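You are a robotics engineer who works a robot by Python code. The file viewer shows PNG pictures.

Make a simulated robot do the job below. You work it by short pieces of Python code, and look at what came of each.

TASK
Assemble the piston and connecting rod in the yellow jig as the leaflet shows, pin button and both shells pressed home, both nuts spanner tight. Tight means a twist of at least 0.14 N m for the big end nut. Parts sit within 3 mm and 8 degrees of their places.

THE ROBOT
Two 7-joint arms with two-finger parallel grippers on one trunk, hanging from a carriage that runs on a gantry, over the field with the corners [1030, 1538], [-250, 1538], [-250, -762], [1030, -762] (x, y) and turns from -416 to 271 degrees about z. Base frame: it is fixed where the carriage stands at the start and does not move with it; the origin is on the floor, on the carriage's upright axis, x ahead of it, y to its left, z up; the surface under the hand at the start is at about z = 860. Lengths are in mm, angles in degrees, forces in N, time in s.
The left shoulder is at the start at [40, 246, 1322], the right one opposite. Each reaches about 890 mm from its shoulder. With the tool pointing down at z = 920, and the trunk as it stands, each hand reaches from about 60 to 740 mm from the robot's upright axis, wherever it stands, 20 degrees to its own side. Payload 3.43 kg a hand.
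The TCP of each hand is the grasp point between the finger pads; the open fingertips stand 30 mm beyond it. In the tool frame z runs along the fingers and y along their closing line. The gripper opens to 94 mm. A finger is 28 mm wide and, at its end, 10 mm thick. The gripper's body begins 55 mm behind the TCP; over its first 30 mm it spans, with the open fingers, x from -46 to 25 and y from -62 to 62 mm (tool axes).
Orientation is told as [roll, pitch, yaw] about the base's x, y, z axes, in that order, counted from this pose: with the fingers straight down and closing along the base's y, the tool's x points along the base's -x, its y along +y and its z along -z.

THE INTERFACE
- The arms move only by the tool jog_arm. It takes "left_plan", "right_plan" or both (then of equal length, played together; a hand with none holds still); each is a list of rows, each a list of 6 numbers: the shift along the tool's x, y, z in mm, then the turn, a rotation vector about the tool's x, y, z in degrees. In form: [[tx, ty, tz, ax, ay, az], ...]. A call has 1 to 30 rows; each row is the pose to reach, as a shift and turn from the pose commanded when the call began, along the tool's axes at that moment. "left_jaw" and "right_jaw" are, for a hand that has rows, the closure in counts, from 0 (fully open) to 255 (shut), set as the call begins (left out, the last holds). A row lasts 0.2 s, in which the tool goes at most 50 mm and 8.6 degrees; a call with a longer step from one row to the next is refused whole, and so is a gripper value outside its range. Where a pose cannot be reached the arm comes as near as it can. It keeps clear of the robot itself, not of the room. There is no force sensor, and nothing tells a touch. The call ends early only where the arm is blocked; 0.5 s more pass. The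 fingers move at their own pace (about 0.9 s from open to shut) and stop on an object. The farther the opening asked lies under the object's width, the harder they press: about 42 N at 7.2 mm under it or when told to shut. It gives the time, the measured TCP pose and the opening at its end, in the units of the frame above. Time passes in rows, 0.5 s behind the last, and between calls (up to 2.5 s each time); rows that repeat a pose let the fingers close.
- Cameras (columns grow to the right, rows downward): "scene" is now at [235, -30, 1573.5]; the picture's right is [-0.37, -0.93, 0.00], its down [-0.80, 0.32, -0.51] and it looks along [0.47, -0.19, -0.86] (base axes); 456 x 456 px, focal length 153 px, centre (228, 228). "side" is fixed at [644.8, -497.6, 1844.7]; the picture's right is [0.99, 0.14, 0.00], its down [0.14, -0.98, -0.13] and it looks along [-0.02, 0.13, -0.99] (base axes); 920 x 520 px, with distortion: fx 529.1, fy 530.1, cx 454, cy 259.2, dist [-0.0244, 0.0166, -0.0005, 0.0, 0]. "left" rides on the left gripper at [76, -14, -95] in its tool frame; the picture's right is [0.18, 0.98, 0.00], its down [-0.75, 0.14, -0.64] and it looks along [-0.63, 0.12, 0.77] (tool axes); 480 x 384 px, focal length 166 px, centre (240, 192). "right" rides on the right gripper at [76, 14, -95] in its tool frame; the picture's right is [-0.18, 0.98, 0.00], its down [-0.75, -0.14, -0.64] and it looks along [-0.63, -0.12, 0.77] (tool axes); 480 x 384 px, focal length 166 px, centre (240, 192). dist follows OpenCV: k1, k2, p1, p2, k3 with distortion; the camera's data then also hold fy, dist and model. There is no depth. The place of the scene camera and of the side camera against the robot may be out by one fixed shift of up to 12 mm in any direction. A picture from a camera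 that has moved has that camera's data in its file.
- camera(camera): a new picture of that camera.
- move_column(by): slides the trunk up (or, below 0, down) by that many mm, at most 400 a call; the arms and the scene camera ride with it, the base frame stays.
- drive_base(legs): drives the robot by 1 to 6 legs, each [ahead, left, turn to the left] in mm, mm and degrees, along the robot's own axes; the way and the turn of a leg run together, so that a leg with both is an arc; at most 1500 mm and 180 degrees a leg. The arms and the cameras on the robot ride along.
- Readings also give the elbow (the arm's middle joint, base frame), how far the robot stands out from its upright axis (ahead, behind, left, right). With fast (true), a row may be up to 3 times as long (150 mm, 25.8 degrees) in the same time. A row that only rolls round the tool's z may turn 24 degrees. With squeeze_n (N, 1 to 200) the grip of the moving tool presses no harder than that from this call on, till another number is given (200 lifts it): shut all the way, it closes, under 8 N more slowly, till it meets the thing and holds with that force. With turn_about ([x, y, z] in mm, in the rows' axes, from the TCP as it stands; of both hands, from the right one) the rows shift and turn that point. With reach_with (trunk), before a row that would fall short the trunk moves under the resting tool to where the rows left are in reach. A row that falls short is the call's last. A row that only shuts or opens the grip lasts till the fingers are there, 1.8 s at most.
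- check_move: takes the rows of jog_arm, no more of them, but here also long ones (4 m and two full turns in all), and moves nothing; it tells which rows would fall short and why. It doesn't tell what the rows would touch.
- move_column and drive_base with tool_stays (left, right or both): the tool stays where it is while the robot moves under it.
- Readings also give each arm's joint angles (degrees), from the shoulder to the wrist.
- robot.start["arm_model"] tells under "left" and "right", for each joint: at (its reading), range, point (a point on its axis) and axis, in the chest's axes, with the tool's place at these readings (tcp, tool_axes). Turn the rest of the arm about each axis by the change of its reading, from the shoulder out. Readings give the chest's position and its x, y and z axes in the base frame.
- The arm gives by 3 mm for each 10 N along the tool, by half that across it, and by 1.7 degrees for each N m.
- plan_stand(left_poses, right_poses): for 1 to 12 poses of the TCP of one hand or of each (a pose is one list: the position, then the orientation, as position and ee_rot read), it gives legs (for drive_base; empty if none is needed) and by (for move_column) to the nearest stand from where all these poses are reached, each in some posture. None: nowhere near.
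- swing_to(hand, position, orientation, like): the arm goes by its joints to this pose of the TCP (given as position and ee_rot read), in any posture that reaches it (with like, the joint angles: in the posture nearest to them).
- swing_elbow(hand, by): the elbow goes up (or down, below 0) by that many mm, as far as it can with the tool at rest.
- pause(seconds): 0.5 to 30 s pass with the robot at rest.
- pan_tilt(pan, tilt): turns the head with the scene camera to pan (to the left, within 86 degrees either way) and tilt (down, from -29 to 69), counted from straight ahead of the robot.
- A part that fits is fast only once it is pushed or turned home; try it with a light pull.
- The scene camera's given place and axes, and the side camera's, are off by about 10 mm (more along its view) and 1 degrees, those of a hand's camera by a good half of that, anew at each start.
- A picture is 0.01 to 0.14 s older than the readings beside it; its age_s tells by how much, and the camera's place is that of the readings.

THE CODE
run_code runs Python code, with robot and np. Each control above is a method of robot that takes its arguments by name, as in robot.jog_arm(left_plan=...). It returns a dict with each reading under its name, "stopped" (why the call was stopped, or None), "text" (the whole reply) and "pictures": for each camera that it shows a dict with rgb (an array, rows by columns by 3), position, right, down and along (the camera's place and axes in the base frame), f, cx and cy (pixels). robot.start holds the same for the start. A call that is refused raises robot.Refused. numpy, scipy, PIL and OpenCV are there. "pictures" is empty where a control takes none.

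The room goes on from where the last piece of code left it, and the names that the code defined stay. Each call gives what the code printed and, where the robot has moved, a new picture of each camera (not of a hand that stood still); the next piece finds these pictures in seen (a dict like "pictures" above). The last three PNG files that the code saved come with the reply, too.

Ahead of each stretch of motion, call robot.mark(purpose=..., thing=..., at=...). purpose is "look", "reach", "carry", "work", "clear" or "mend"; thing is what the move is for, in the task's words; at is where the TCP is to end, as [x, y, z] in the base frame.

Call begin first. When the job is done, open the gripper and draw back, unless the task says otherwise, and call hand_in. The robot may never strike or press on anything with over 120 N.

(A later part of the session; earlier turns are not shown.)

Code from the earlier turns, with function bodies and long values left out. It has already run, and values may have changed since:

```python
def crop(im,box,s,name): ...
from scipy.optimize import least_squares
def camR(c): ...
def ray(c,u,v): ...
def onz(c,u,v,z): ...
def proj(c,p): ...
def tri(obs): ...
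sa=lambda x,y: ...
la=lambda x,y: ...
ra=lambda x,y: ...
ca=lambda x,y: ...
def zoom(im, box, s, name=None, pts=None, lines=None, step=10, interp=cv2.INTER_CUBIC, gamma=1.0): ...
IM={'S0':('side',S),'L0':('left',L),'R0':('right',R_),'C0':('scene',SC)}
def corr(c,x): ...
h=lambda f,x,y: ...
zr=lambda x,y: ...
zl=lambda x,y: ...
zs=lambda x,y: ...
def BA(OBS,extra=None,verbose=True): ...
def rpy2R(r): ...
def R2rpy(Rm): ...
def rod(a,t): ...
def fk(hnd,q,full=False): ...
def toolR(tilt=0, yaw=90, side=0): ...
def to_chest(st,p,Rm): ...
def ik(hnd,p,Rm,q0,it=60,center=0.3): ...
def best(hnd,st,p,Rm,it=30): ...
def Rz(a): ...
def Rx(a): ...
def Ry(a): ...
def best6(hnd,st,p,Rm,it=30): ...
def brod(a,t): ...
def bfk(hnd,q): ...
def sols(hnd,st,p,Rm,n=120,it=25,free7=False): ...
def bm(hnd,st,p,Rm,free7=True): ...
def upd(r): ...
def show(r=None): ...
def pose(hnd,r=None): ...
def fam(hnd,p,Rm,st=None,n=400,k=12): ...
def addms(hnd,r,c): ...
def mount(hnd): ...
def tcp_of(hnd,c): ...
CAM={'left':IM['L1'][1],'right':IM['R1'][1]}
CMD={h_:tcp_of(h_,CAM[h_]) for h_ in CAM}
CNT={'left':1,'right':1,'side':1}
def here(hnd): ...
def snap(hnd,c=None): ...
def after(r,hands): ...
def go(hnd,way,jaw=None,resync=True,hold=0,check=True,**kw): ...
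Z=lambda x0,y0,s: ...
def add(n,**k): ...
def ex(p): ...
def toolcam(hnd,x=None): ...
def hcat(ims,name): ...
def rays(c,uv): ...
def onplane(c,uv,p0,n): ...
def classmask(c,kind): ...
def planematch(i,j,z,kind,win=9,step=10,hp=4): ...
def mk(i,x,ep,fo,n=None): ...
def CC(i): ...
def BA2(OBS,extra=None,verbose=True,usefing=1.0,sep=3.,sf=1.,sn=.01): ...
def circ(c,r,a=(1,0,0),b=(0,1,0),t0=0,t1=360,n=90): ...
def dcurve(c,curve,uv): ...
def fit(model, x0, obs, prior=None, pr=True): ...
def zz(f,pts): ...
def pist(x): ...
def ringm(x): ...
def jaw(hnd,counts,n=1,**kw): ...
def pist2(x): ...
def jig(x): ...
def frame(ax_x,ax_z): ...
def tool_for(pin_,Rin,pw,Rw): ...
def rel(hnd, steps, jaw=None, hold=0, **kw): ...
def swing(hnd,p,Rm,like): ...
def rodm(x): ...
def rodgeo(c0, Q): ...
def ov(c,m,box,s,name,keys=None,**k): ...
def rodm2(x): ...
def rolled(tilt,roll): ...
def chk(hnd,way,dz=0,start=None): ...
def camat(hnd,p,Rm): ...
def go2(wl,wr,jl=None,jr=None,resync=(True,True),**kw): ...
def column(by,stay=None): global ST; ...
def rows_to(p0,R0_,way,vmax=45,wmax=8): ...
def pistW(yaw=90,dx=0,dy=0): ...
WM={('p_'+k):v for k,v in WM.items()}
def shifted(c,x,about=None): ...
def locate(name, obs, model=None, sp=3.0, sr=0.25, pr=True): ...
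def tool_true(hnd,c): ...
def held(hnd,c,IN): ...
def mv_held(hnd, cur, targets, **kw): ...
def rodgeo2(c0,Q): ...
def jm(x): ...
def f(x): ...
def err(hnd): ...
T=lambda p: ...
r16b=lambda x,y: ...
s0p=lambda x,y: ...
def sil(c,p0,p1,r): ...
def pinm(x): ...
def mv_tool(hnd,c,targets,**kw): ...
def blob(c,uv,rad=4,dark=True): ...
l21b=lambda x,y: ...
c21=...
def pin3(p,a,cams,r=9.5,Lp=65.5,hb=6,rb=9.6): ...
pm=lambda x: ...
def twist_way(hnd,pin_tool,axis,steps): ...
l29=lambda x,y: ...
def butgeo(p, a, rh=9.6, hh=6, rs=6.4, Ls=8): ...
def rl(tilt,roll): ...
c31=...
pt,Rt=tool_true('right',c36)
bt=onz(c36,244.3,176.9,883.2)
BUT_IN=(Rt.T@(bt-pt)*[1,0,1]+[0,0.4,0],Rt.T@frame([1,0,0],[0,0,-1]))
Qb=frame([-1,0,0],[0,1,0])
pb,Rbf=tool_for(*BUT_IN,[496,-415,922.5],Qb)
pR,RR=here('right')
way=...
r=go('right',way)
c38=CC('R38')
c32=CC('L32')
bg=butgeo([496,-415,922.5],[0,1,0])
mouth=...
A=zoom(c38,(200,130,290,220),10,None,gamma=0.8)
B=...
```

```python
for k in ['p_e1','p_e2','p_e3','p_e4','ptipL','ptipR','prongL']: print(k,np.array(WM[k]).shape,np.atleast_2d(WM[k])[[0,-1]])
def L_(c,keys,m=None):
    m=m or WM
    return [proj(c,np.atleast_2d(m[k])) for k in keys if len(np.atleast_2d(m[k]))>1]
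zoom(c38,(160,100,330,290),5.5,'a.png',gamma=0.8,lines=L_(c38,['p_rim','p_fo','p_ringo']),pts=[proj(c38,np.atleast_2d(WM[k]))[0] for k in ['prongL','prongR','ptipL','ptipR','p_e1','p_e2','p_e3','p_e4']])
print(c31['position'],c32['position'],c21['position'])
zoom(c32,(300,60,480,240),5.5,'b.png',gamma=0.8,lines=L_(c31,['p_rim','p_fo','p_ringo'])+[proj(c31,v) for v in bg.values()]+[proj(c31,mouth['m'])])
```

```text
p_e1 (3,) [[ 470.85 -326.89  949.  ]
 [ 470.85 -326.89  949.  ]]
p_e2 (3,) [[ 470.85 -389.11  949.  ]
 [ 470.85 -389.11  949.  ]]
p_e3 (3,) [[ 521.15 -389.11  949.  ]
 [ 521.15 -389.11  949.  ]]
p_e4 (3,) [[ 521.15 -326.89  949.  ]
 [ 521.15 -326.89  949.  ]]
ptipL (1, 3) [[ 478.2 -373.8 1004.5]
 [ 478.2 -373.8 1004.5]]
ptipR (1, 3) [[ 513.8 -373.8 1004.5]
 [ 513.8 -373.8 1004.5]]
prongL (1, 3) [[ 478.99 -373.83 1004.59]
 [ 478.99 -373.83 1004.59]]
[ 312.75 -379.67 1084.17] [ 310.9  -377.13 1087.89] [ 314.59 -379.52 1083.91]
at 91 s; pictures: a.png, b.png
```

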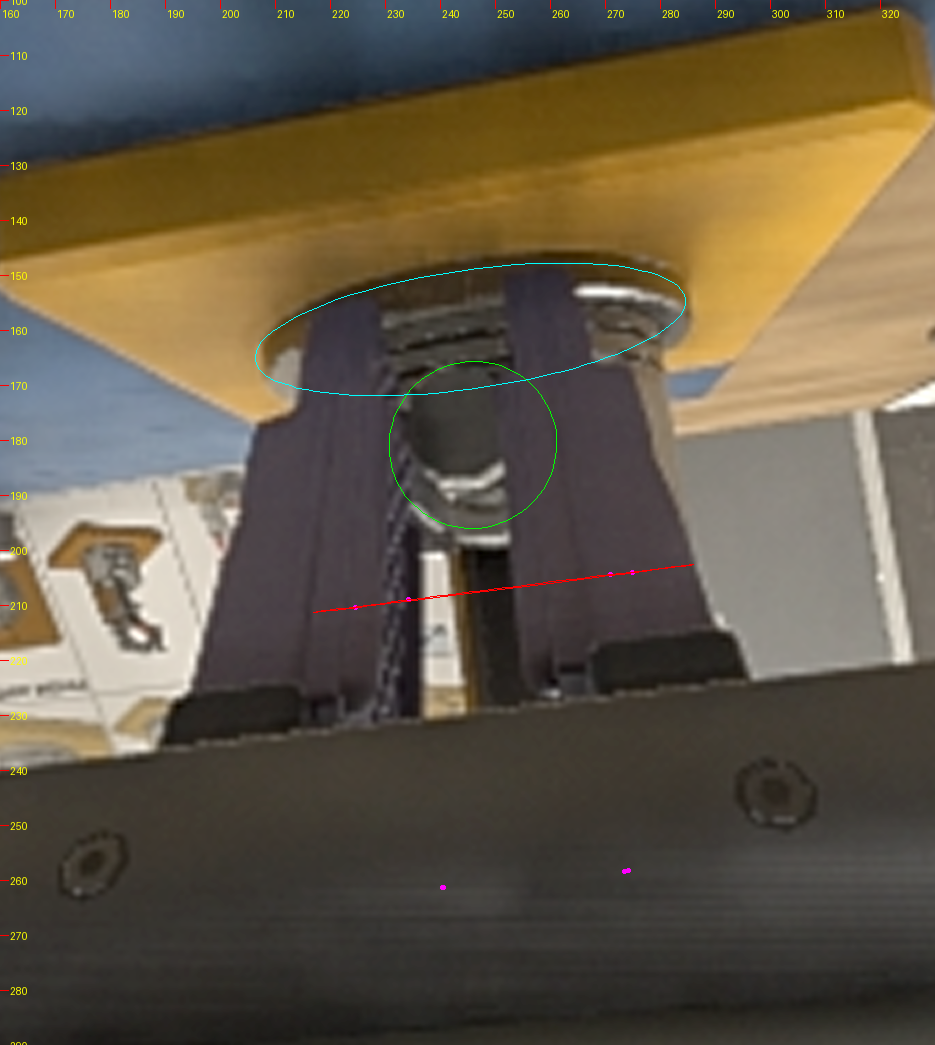

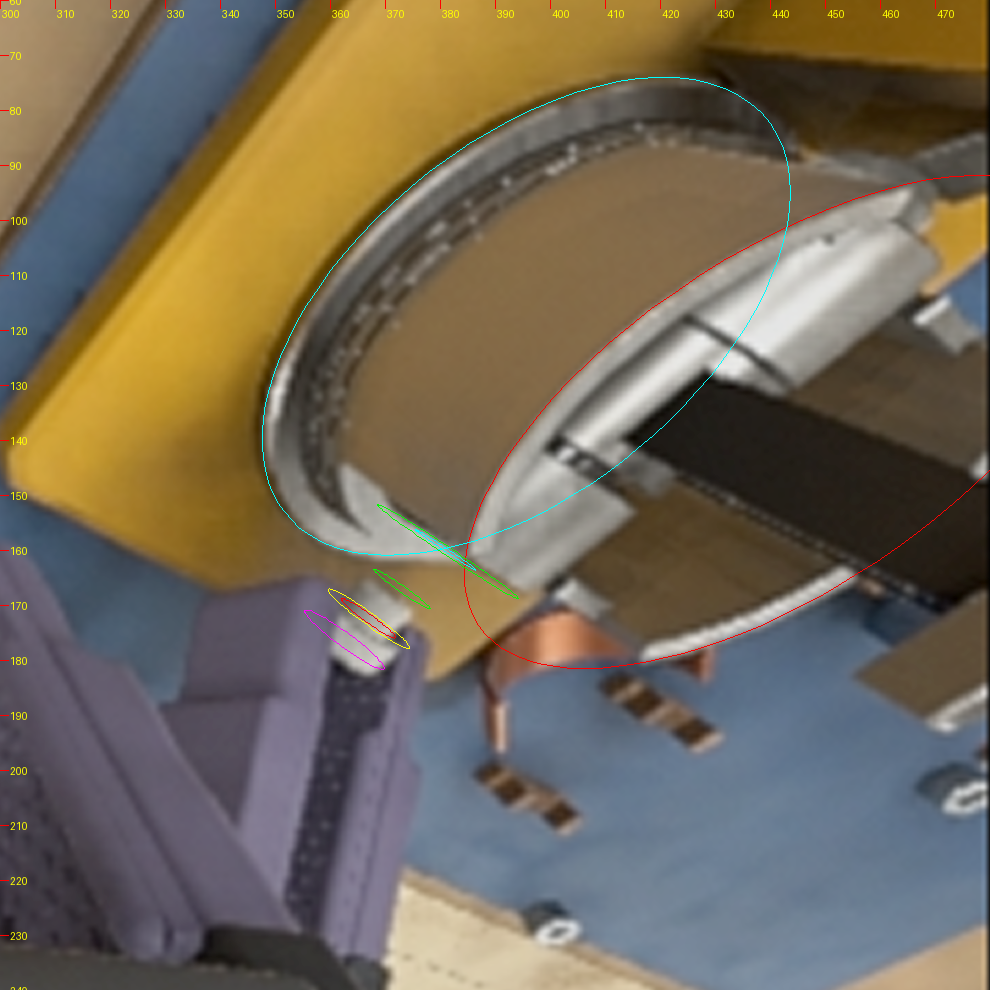

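```python
zoom(c38,(200,140,290,210),11,'a.png',gamma=0.6)
zoom(c32,(340,140,410,195),14,'b.png',gamma=0.8)
```

```text
at 91 s; pictures: a.png, b.png
```

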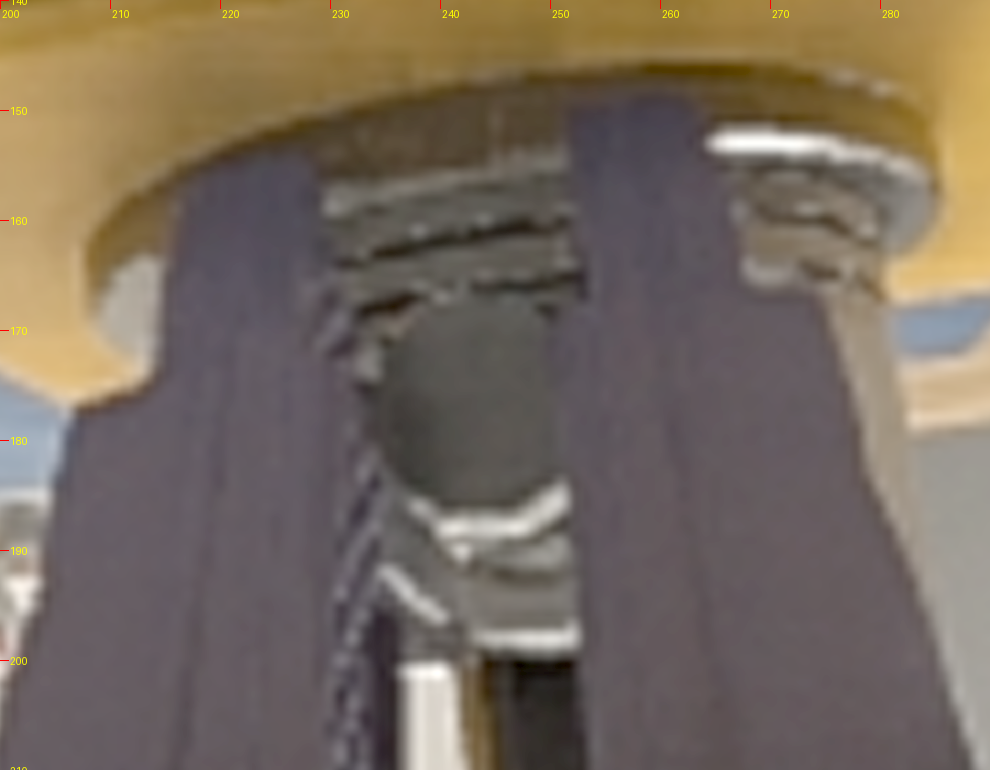

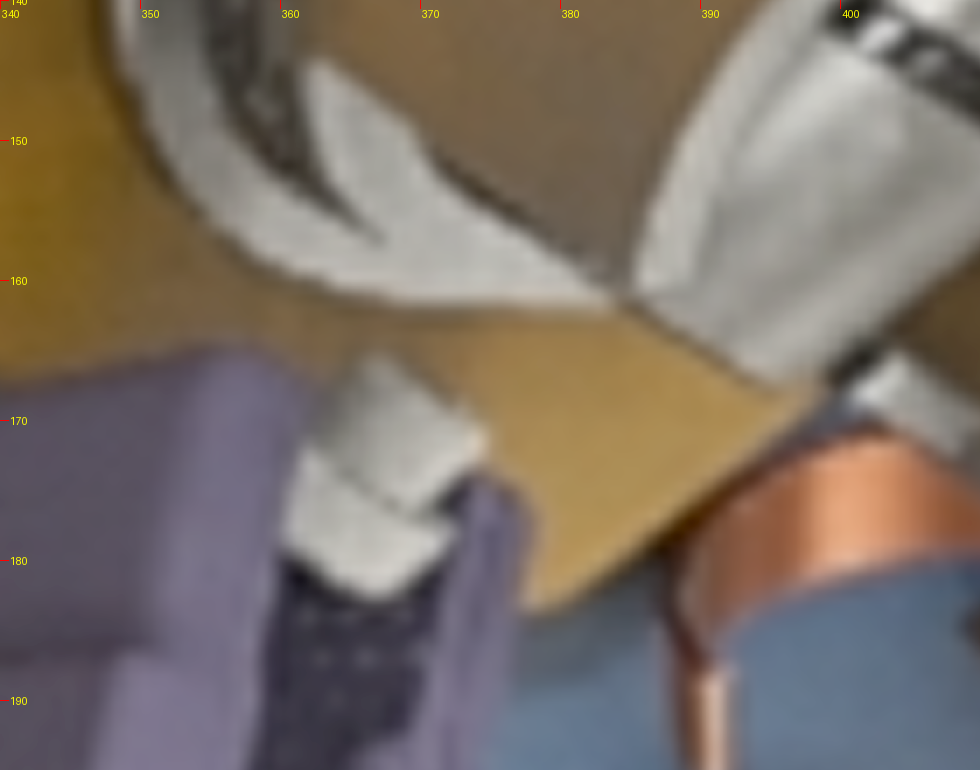

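```python
ex,ey,ez=np.eye(3)
za=Z(200,140,11); zb=Z(340,140,14)
def modelJ(x):
    cR=shifted(c38,x[0:6]); cL=shifted(c32,x[6:12])
    return cR,cL
obsR=[('p_ringo',zz(za,[(335,187),(440,165),(550,148),(740,128),(830,132),(900,155),(935,195),(160,256),(115,280),(100,310)])),
      ('p_fo',zz(za,[(378,555),(445,600),(490,628),(560,628)]))]
obsRb=[('top',zz(za,[(470,514),(420,497),(540,495),(470,292),(400,330),(550,322),(377,400)]))]
obsL=[('p_ringo',zz(zb,[(115,40),(150,130),(210,215),(300,278),(420,304),(560,305)])),('p_rim',zz(zb,[(635,280),(660,180),(715,70)])),('p_fo',zz(zb,[(660,315),(740,370)]))]
obsLb=[('s1',zz(zb,[(380,353),(430,388),(488,432)])),('hb',zz(zb,[(320,460),(370,500),(420,517)])),('top',zz(zb,[(290,550),(330,585),(375,601)]))]
def fJ(x,ret=False):
    cR=shifted(c38,x[:6]); cL=shifted(c32,x[6:12]); pt,Rt=tool_true('right',cR)
    p=pt+Rt@(BUT_IN[0]+x[12:15]); a=rod(ex,np.radians(x[15]))@rod(ez,np.radians(x[16]))@ (Rt@BUT_IN[1])[:,2]
    g=butgeo(p,a,rh=x[17])
    if ret: return cR,cL,p,a
    r=[dcurve(cR,WM[k],uv)/.4 for k,uv in obsR]+[dcurve(cR,g[k],uv)/.4 for k,uv in obsRb]+[dcurve(cL,WM[k],uv)/.4 for k,uv in obsL]+[dcurve(cL,g[k],uv)/.6 for k,uv in obsLb]
    r+=[x[:3]/2.5,x[3:6]/.3,(x[6:9]-(c31['position']-c32['position']))/1.5,x[9:12]/.4,x[12:15]/1.5,x[15:17]/3,[(x[17]-9.3)/.5]]
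    return np.concatenate(r)
print((here('right')[1]@BUT_IN[1]).round(2))
x0=np.zeros(18);x0[17]=9.3;x0[6:9]=c31['position']-c32['position']
s=least_squares(fJ,x0,loss='soft_l1'); print(s.x.round(2),np.sqrt(np.diag(np.linalg.inv(s.jac.T@s.jac))).round(2)); print(fJ(s.x).round(1))
cR,cL,pb,ab=fJ(s.x,True); print(pb,ab,pb+14*ab, tool_true('right',cR)[0],R2rpy(tool_true('right',cR)[1]))
```

```text
[[-1.   -0.01  0.  ]
 [ 0.    0.    1.  ]
 [-0.01  1.   -0.  ]]
[ 1.3  -7.01 -1.7  -0.    0.25 -0.04  3.49 -2.01 -2.22  0.42  0.46 -0.11 -1.56 -0.14  2.71  0.77 -1.46  8.82] [1.03 1.17 0.92 0.29 0.37 0.28 2.23 1.31 1.75 0.42 0.44 0.34 0.7  0.31 1.01 2.3  2.21 0.18]
[-1.5 -2.  -2.   0.3  1.   0.  -0.  -1.8  0.4  0.9 -1.7  3.   1.2  1.4 -0.1 -0.1  0.2 -0.8 -0.2  0.8  1.5  1.  -1.1 -0.7  1.   1.6  3.3 -0.   0.8
  0.9  0.5  1.   0.3  0.1  0.3 -0.7 -0.6 -0.1  0.3  1.   0.5  0.5 -2.8 -0.7 -0.   0.8 -0.1  1.1  0.4  1.   1.1  1.2 -0.3 -1.  -0.1  1.8  0.3 -0.5
 -1. ]
[ 497.3  -418.13  920.08] [0.03 1.   0.01] [ 497.72 -404.14  920.2 ] [ 497.4  -443.48  933.5 ] [ -0.24 -44.73  89.91]
at 91 s; pictures: none, as the robot has not moved
```

```python
WM['p_foi']=circ(np.array([496,-391,922.5]),10.2,ex,ez)
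obsR=[('p_fo',zz(za,[(380,566),(412,590),(445,612),(490,630),(560,630)])),('p_foi',zz(za,[(470,563),(520,574),(565,570)])),('p_ringo',zz(za,[(937,195),(97,305)]))]
s=least_squares(fJ,x0,loss='soft_l1'); print(s.x.round(2),np.sqrt(np.diag(np.linalg.inv(s.jac.T@s.jac))).round(2)); print(fJ(s.x).round(1))
cR,cL,pb,ab=fJ(s.x,True); print(pb,ab,pb+14*ab, tool_true('right',cR)[0],R2rpy(tool_true('right',cR)[1]))
g=butgeo(pb,ab,rh=s.x[17])
zoom(c38,(200,140,290,210),11,'a.png',gamma=0.6,lines=L_(cR,['p_fo','p_foi','p_ringo','p_fi'])+[proj(cR,g['top'])])
zoom(c32,(340,140,410,195),14,'b.png',gamma=0.8,lines=L_(cL,['p_fo','p_rim','p_ringo'])+[proj(cL,v) for v in g.values()])
```

```text
[ 0.88 -3.43 -1.21 -0.06 -0.03 -0.09  3.54 -1.98 -2.42  0.38  0.44 -0.06  0.37  0.12 -0.06  0.74 -1.39  8.62] [0.95 1.23 0.88 0.29 0.28 0.29 2.24 1.29 1.64 0.41 0.43 0.33 0.71 0.31 1.   2.33 2.15 0.19]
[-1.9  0.   0.3 -0.2 -0.6 -0.4 -0.8  0.3 -0.1 -0.5 -0.2 -0.1  0.2 -0.8 -0.2  0.8  1.4  0.8 -1.2 -0.8  0.9  1.5  3.4 -0.1  0.8  0.9  0.7  1.1  0.3
 -0.   0.1 -0.5 -0.5 -0.2  0.3  1.   0.3  0.4 -1.4 -0.5 -0.2 -0.1 -0.3  1.1  0.4  0.9  0.9  1.1 -0.2  0.2  0.1 -0.   0.2 -0.5 -1.4]
[ 496.85 -417.9   921.11] [0.03 1.   0.01] [ 497.27 -403.9   921.22] [ 497.15 -439.91  933.94] [ -0.64 -44.68  90.14]
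at 91 s; pictures: a.png, b.png
```

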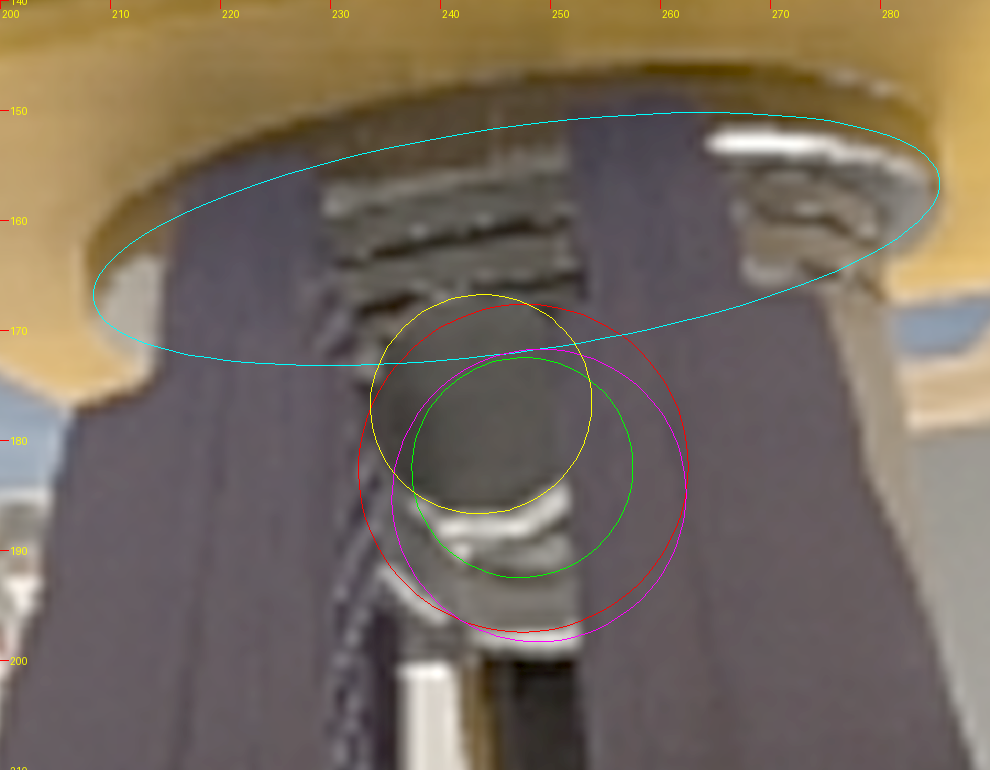

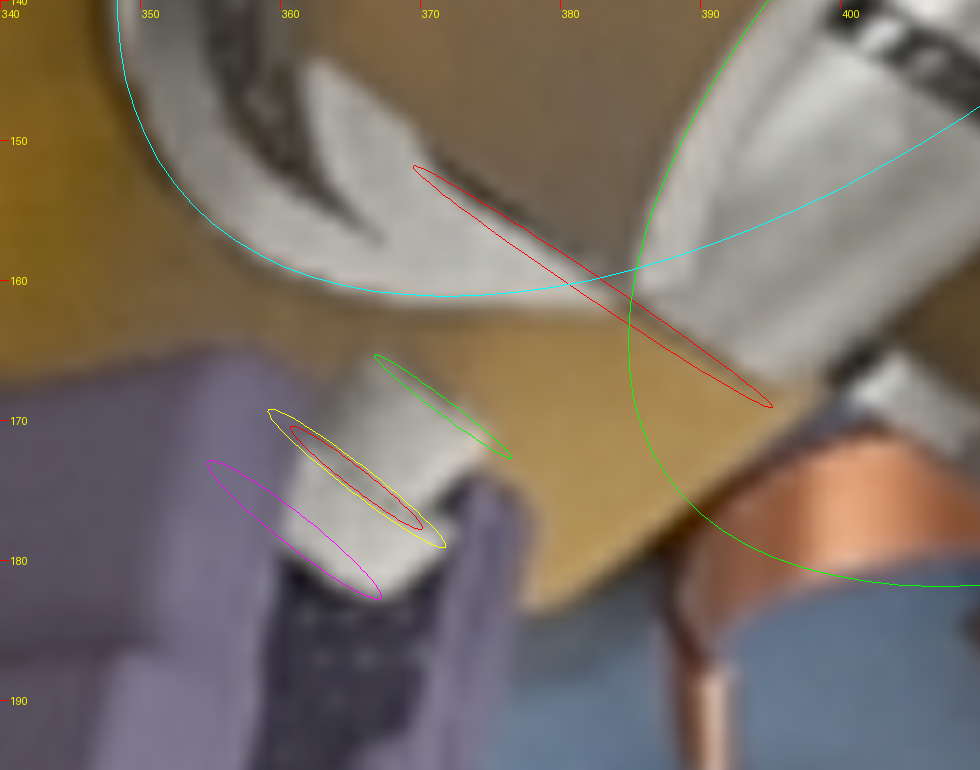

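```python
print(err('right'), CMD['right'][0])
robot.mark(purpose='carry',thing='pin button',at=[496,-420,936])
r=rel('right',[((-0.8,6,1.4),8),((-0.8,11,1.4),5)],hold=1)
print(err('right')); n=snap('left'); print(n,CNT)
```

```text
[1.17 0.93 0.27] [ 494.91 -437.39  934.99]
R39 t 92.3 stop None tcp [ 494.11 -425.71  936.76] rpy [ -0.65 -44.93  90.23] err [-0.    0.67  0.37] [-0.06 -0.51 -0.24] gap 17.7 q [-10.8, -1.5, -58.9, 75.4, 53.0, -26.2, 11.7]
[-0.    0.67  0.37]
L33 {'left': 33, 'right': 39, 'side': 3}
at 92 s; pictures: scene, right, side
```

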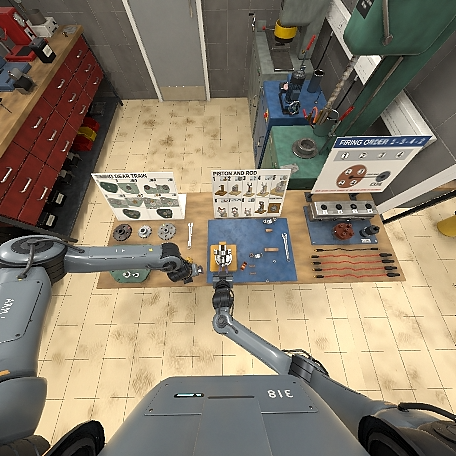

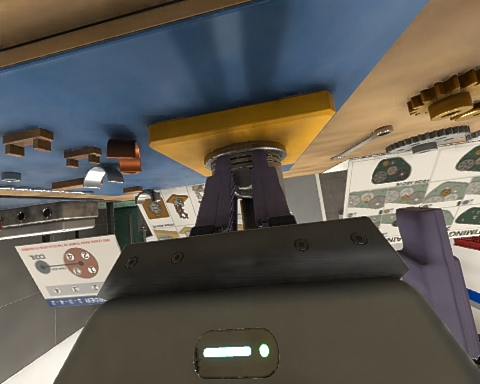

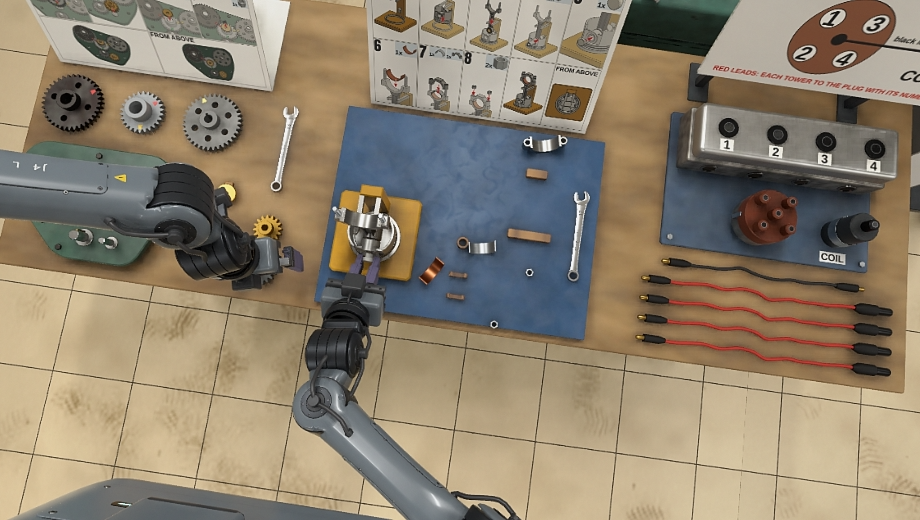

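```python
c39=CC('R39'); c33=CC('L33')
zoom(c39,(215,150,275,210),15,'a.png',gamma=0.6)
zoom(c33,(345,135,415,190),14,'b.png',gamma=0.8,lines=L_(cL,['p_fo','p_rim'])+[proj(cL,mouth['m'])])
```

```text
at 92 s; pictures: a.png, b.png
```

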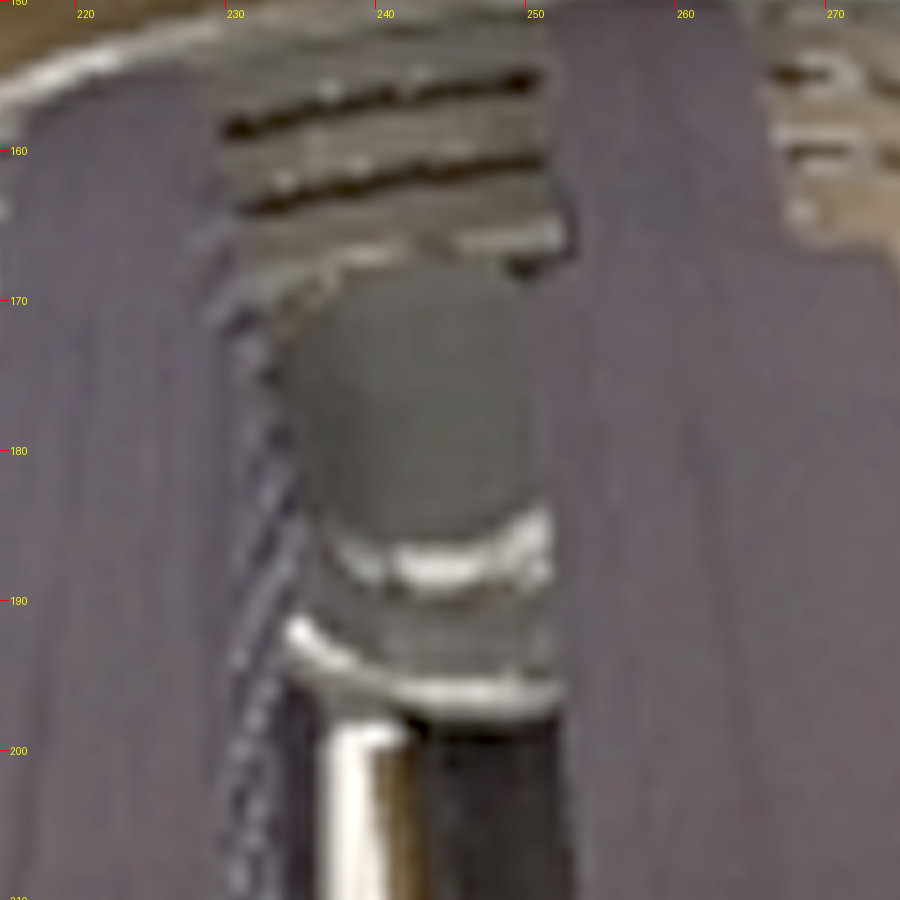

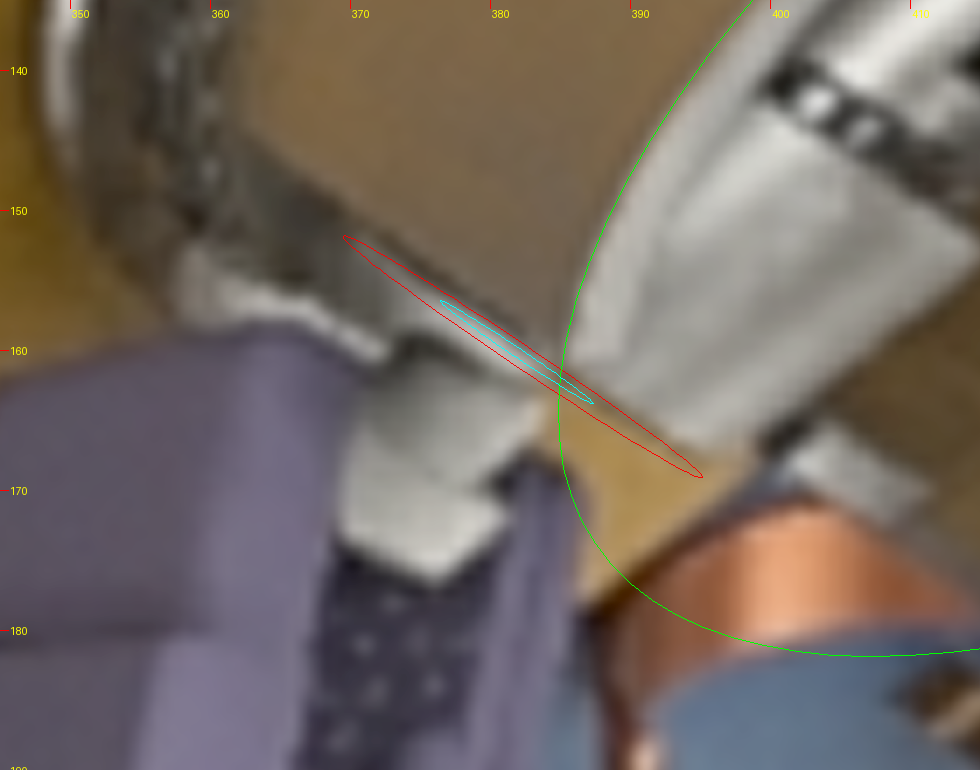

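```python
robot.mark(purpose='work',thing='pin button',at=[494,-418,936])
r=rel('right',[((0,8,-0.2),3)],hold=1)
n=snap('left'); 
zoom(CC(n),(345,125,425,190),12,'b.png',gamma=0.8,lines=L_(cL,['p_fo','p_rim'])+[proj(cL,mouth['m'])])
zoom(CAM['right'],(215,150,275,210),15,'a.png',gamma=0.6)
```

```text
R40 t 93.2 stop None tcp [ 495.26 -419.69  934.93] rpy [ -0.4 -44.7  90. ] err [ 1.14 -1.3  -1.25] [-0.29 -0.33 -0.29] gap 17.7 q [-10.1, -1.8, -58.4, 75.0, 52.4, -26.6, 11.8]
at 93 s; pictures: scene, right, side, b.png, a.png
```

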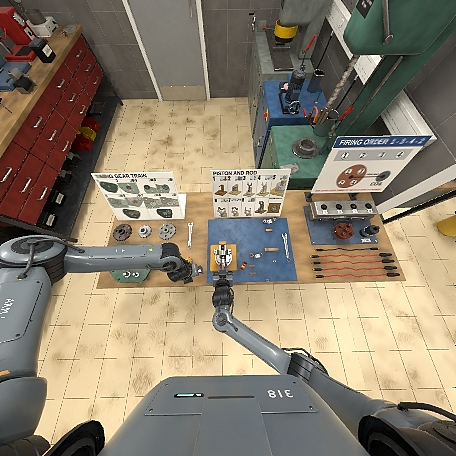

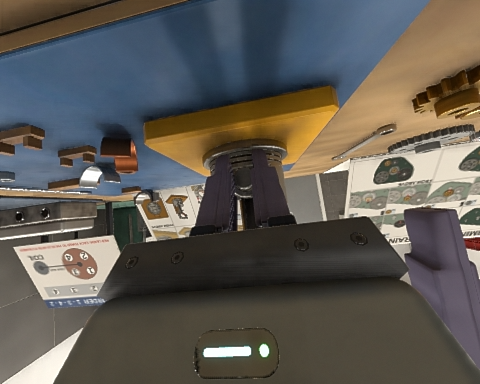

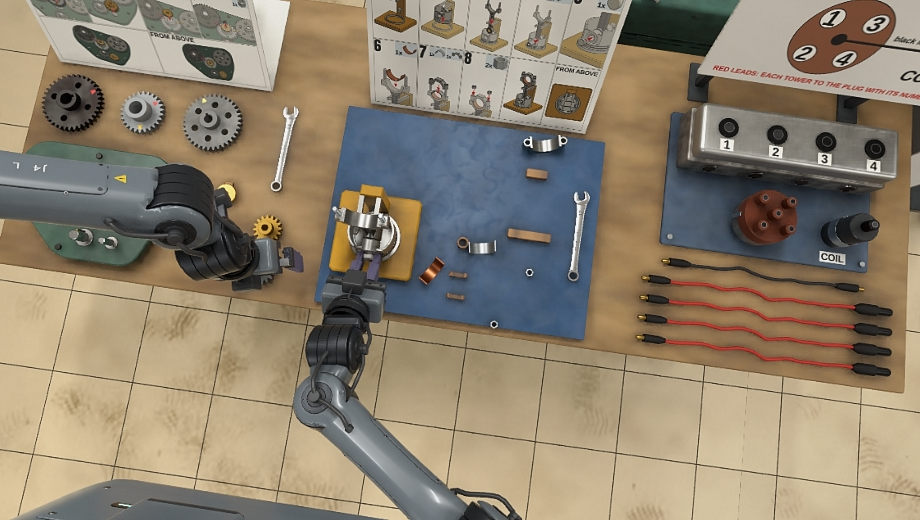

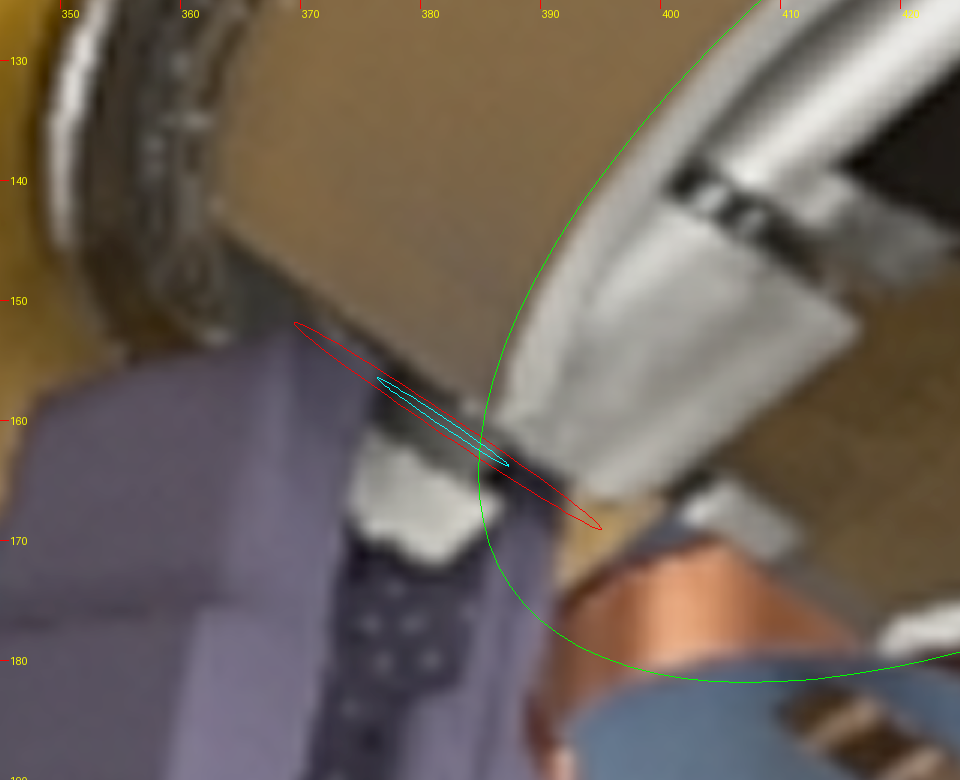

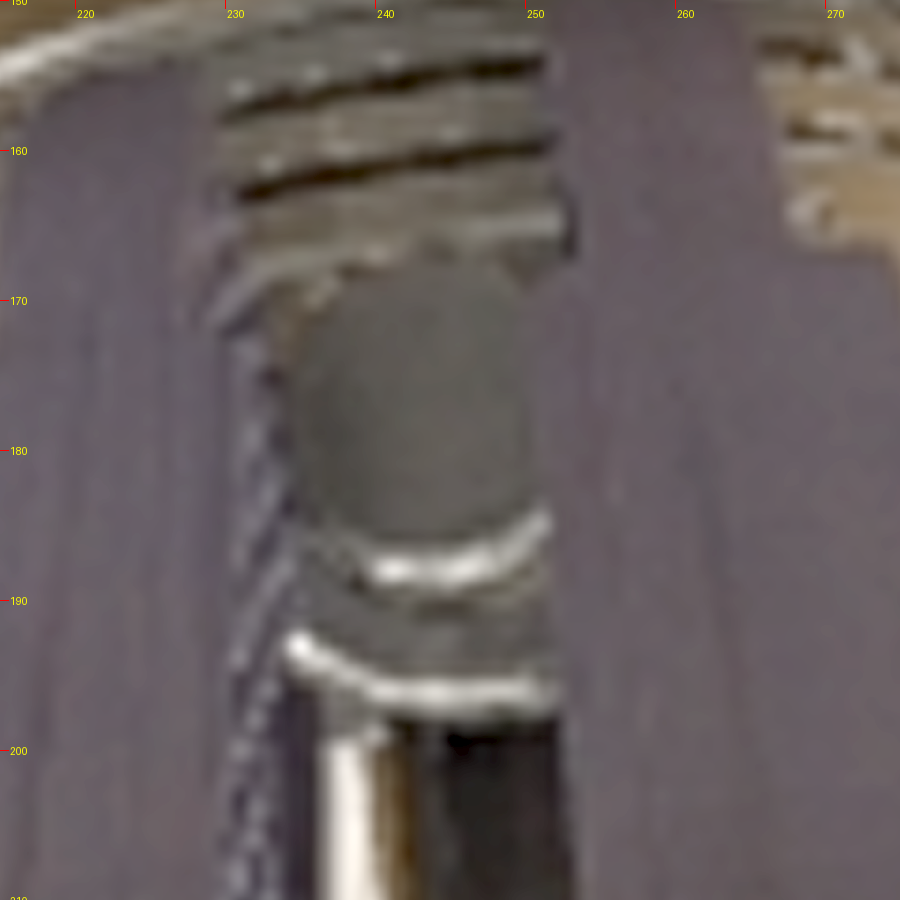

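```python
r=rel('right',[((0,4,0.3),2)],hold=1)
n=snap('left'); 
zoom(CC(n),(345,125,425,190),12,'b.png',gamma=0.7,lines=L_(cL,['p_fo','p_rim']))
zoom(CAM['right'],(215,150,275,210),15,'a.png',gamma=0.6)
```

```text
R41 t 94.1 stop None tcp [ 494.2  -420.37  935.31] rpy [ -0.6  -44.67  90.18] err [ 0.09 -5.98 -1.17] [-0.32 -0.47 -0.25] gap 17.7 q [-10.1, -1.9, -58.3, 75.0, 52.3, -26.8, 11.7]
at 94 s; pictures: scene, side, b.png, a.png
```

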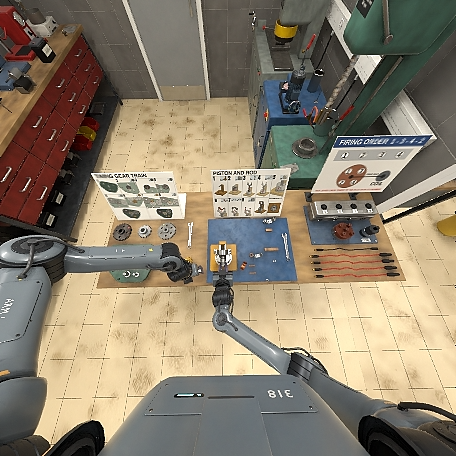

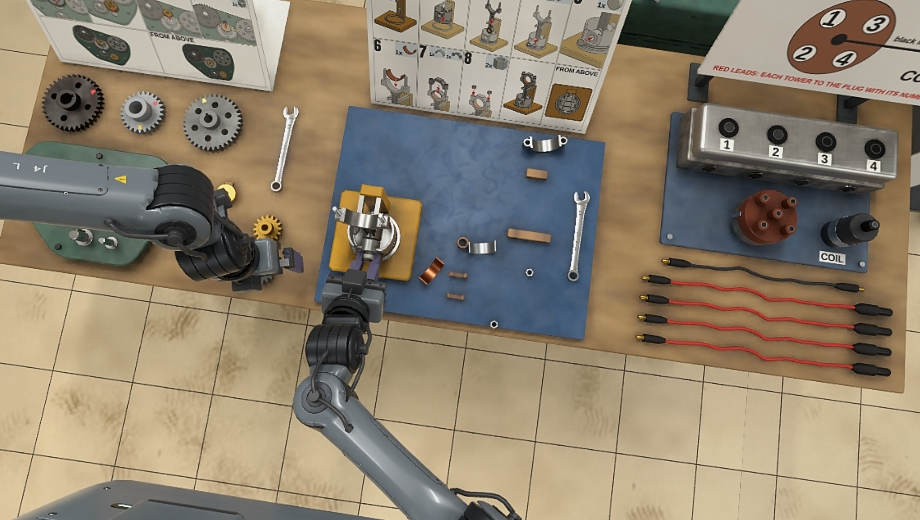

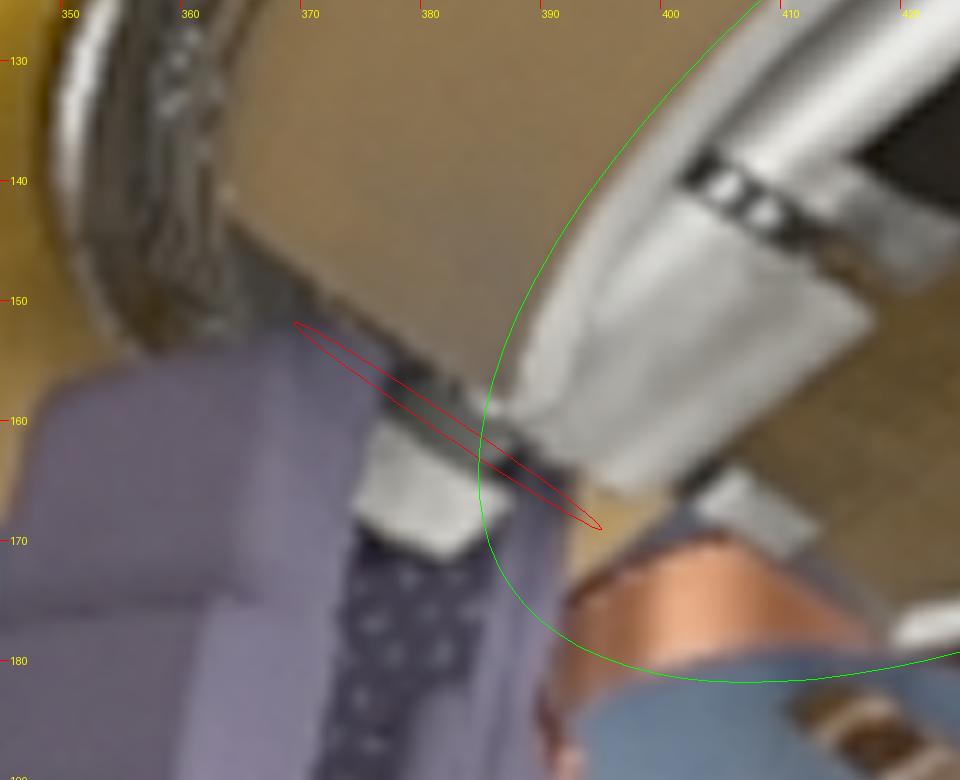

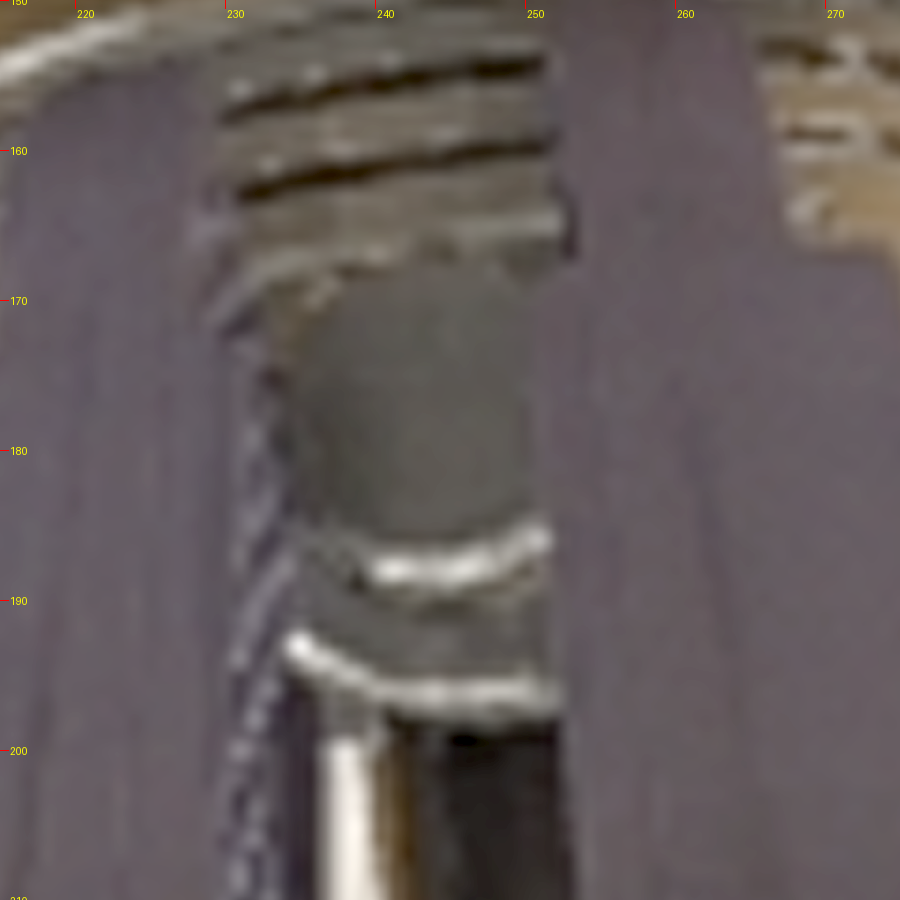

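```python
def fingers(p,Rm,gap,hw=13.3,th=10):
    o={}
    for sg,nm in((1,'a'),(-1,'b')):
        y0,y1=sg*gap/2,sg*(gap/2+th)
        P=np.array([[-hw,y0,5],[-hw,y0,30],[hw,y0,30],[hw,y0,5],[hw,y0,30],[hw,y1,30],[hw,y1,5],[hw,y1,30],[-hw,y1,30],[-hw,y1,5],[-hw,y1,30],[-hw,y0,30]])
        o[nm]=p+P@Rm.T
    return o
pt,Rt=tool_true('right',cR)
fg=fingers(pt,Rt,17.7)
A=zoom(c32,(345,150,400,195),18,'a.png',gamma=0.7,lines=[proj(cL,v) for v in fg.values()])
zoom(CC('L35'),(360,140,410,180),20,'b.png',gamma=0.6)
print([k for k in IM if k[0]=='R'])
```

```text
['R0', 'R1', 'R2', 'R3', 'R4', 'R5', 'R6', 'R7', 'R8', 'R9', 'R10', 'R11', 'R12', 'R13', 'R14', 'R15', 'R16', 'R17', 'R18', 'R19', 'R20', 'R21', 'R22', 'R23', 'R24', 'R25', 'R26', 'R27', 'R28', 'R29', 'R30', 'R31', 'R32', 'R33', 'R34', 'R35', 'R36', 'R37', 'R38', 'R39', 'R40', 'R41']
at 94 s; pictures: a.png, b.png
```

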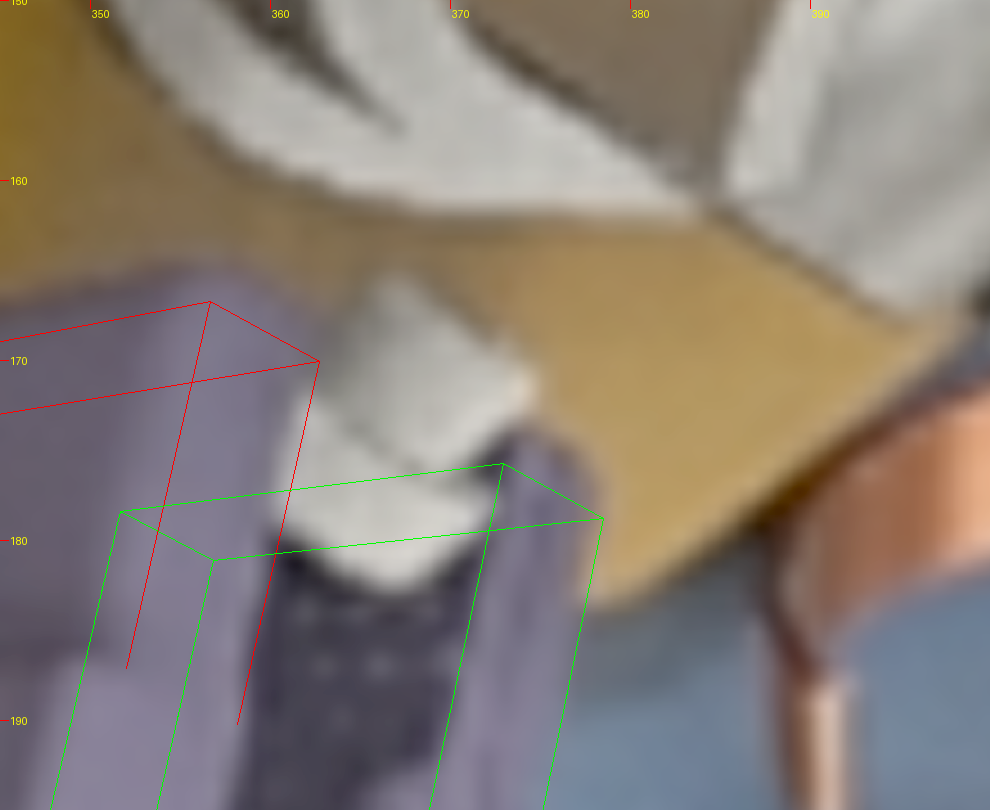

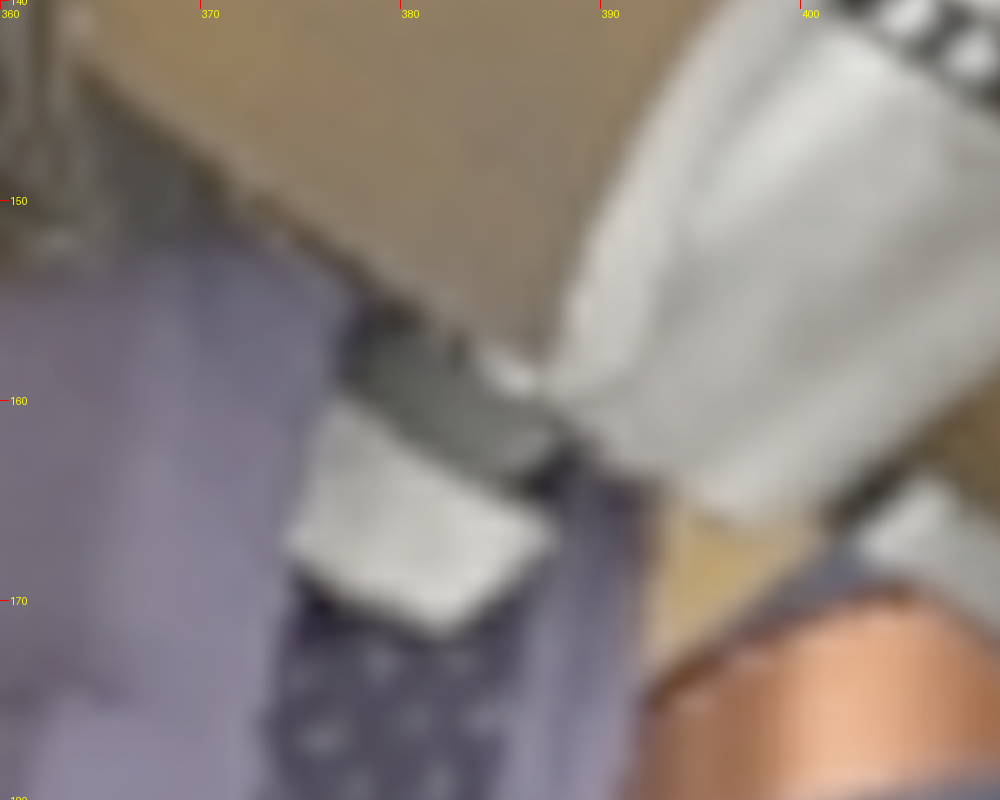

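```python
for k in ['R%d'%i for i in range(24,38)]:
    c=CC(k); print(k,c['position'].round(0),c['along'].round(2),proj(c,np.array([[496,-391,922.5],[632.8,-314.85,876]])).round(0).tolist())
```

```text
R24 [ 483. -577.  980.] [ 0.11  0.96 -0.27] [[246.0, 186.0], [171.0, 185.0]]
R25 [ 484. -559.  981.] [ 0.11  0.96 -0.27] [[245.0, 181.0], [166.0, 182.0]]
R26 [ 483. -558.  981.] [ 0.11  0.96 -0.27] [[244.0, 181.0], [166.0, 182.0]]
R27 [ 486. -557.  983.] [ 0.1   0.96 -0.28] [[245.0, 180.0], [165.0, 182.0]]
R28 [ 483. -552.  981.] [ 0.1   0.96 -0.27] [[243.0, 179.0], [162.0, 181.0]]
R29 [ 484. -536.  982.] [ 0.1   0.96 -0.27] [[241.0, 173.0], [157.0, 177.0]]
R30 [ 483. -535.  980.] [ 0.11  0.96 -0.27] [[242.0, 173.0], [157.0, 177.0]]
R31 [ 484. -533.  980.] [ 0.11  0.96 -0.27] [[242.0, 173.0], [156.0, 177.0]]
R32 [ 483. -556.  979.] [ 0.11  0.96 -0.27] [[244.0, 182.0], [165.0, 182.0]]
R33 [ 482. -547.  979.] [ 0.11  0.96 -0.27] [[242.0, 180.0], [161.0, 181.0]]
R34 [ 482. -529.  978.] [ 0.11  0.96 -0.27] [[240.0, 174.0], [154.0, 177.0]]
R35 [ 643. -356. 1043.] [-0.11  0.1  -0.99] [[80.0, 272.0], [244.0, 167.0]]
R36 [ 640. -338. 1023.] [-0.1   0.09 -0.99] [[54.0, 314.0], [247.0, 180.0]]
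R37 [ 643. -338. 1024.] [-0.11  0.09 -0.99] [[56.0, 311.0], [246.0, 180.0]]
at 94 s; pictures: none, as the robot has not moved
```

```python
ims=[]
for k in ['R24','R29','R32','R33']:
    c=CC(k); ims.append(zoom(c,(225,160,265,205),11,None,gamma=0.6))
hcat(ims,'a.png')
ims=[]
for k in ['R35','R36','R37']:
    c=CC(k); ims.append(zoom(c,(225,150,265,200),11,None,gamma=0.7))
hcat(ims,'b.png')
ims=[]
P=np.array([[632.8,-314.85,876]])
for k in ['R20','R22','R24','R30','R32','R34']:
    c=CC(k); u,v=proj(c,P)[0]; print(k,u,v,np.linalg.norm(c['position']-P[0]))
    ims.append(zoom(c,(u-12,v-12,u+12,v+12),12,None,gamma=0.8))
hcat(ims,'c.png')
```

```text
R20 265.67611016430504 191.32882889162624 271.50622425358773
R22 264.75324048557127 190.08214327071144 274.1593004890387
R24 171.01807386376234 184.7760024970546 319.7527802743992
R30 157.1294046200062 176.55299638667637 285.7683628955633
R32 164.55303551954088 182.31917939986434 301.9997623207045
R34 154.08110457908992 177.4630366372536 280.97158188081164
at 94 s; pictures: a.png, b.png, c.png
```

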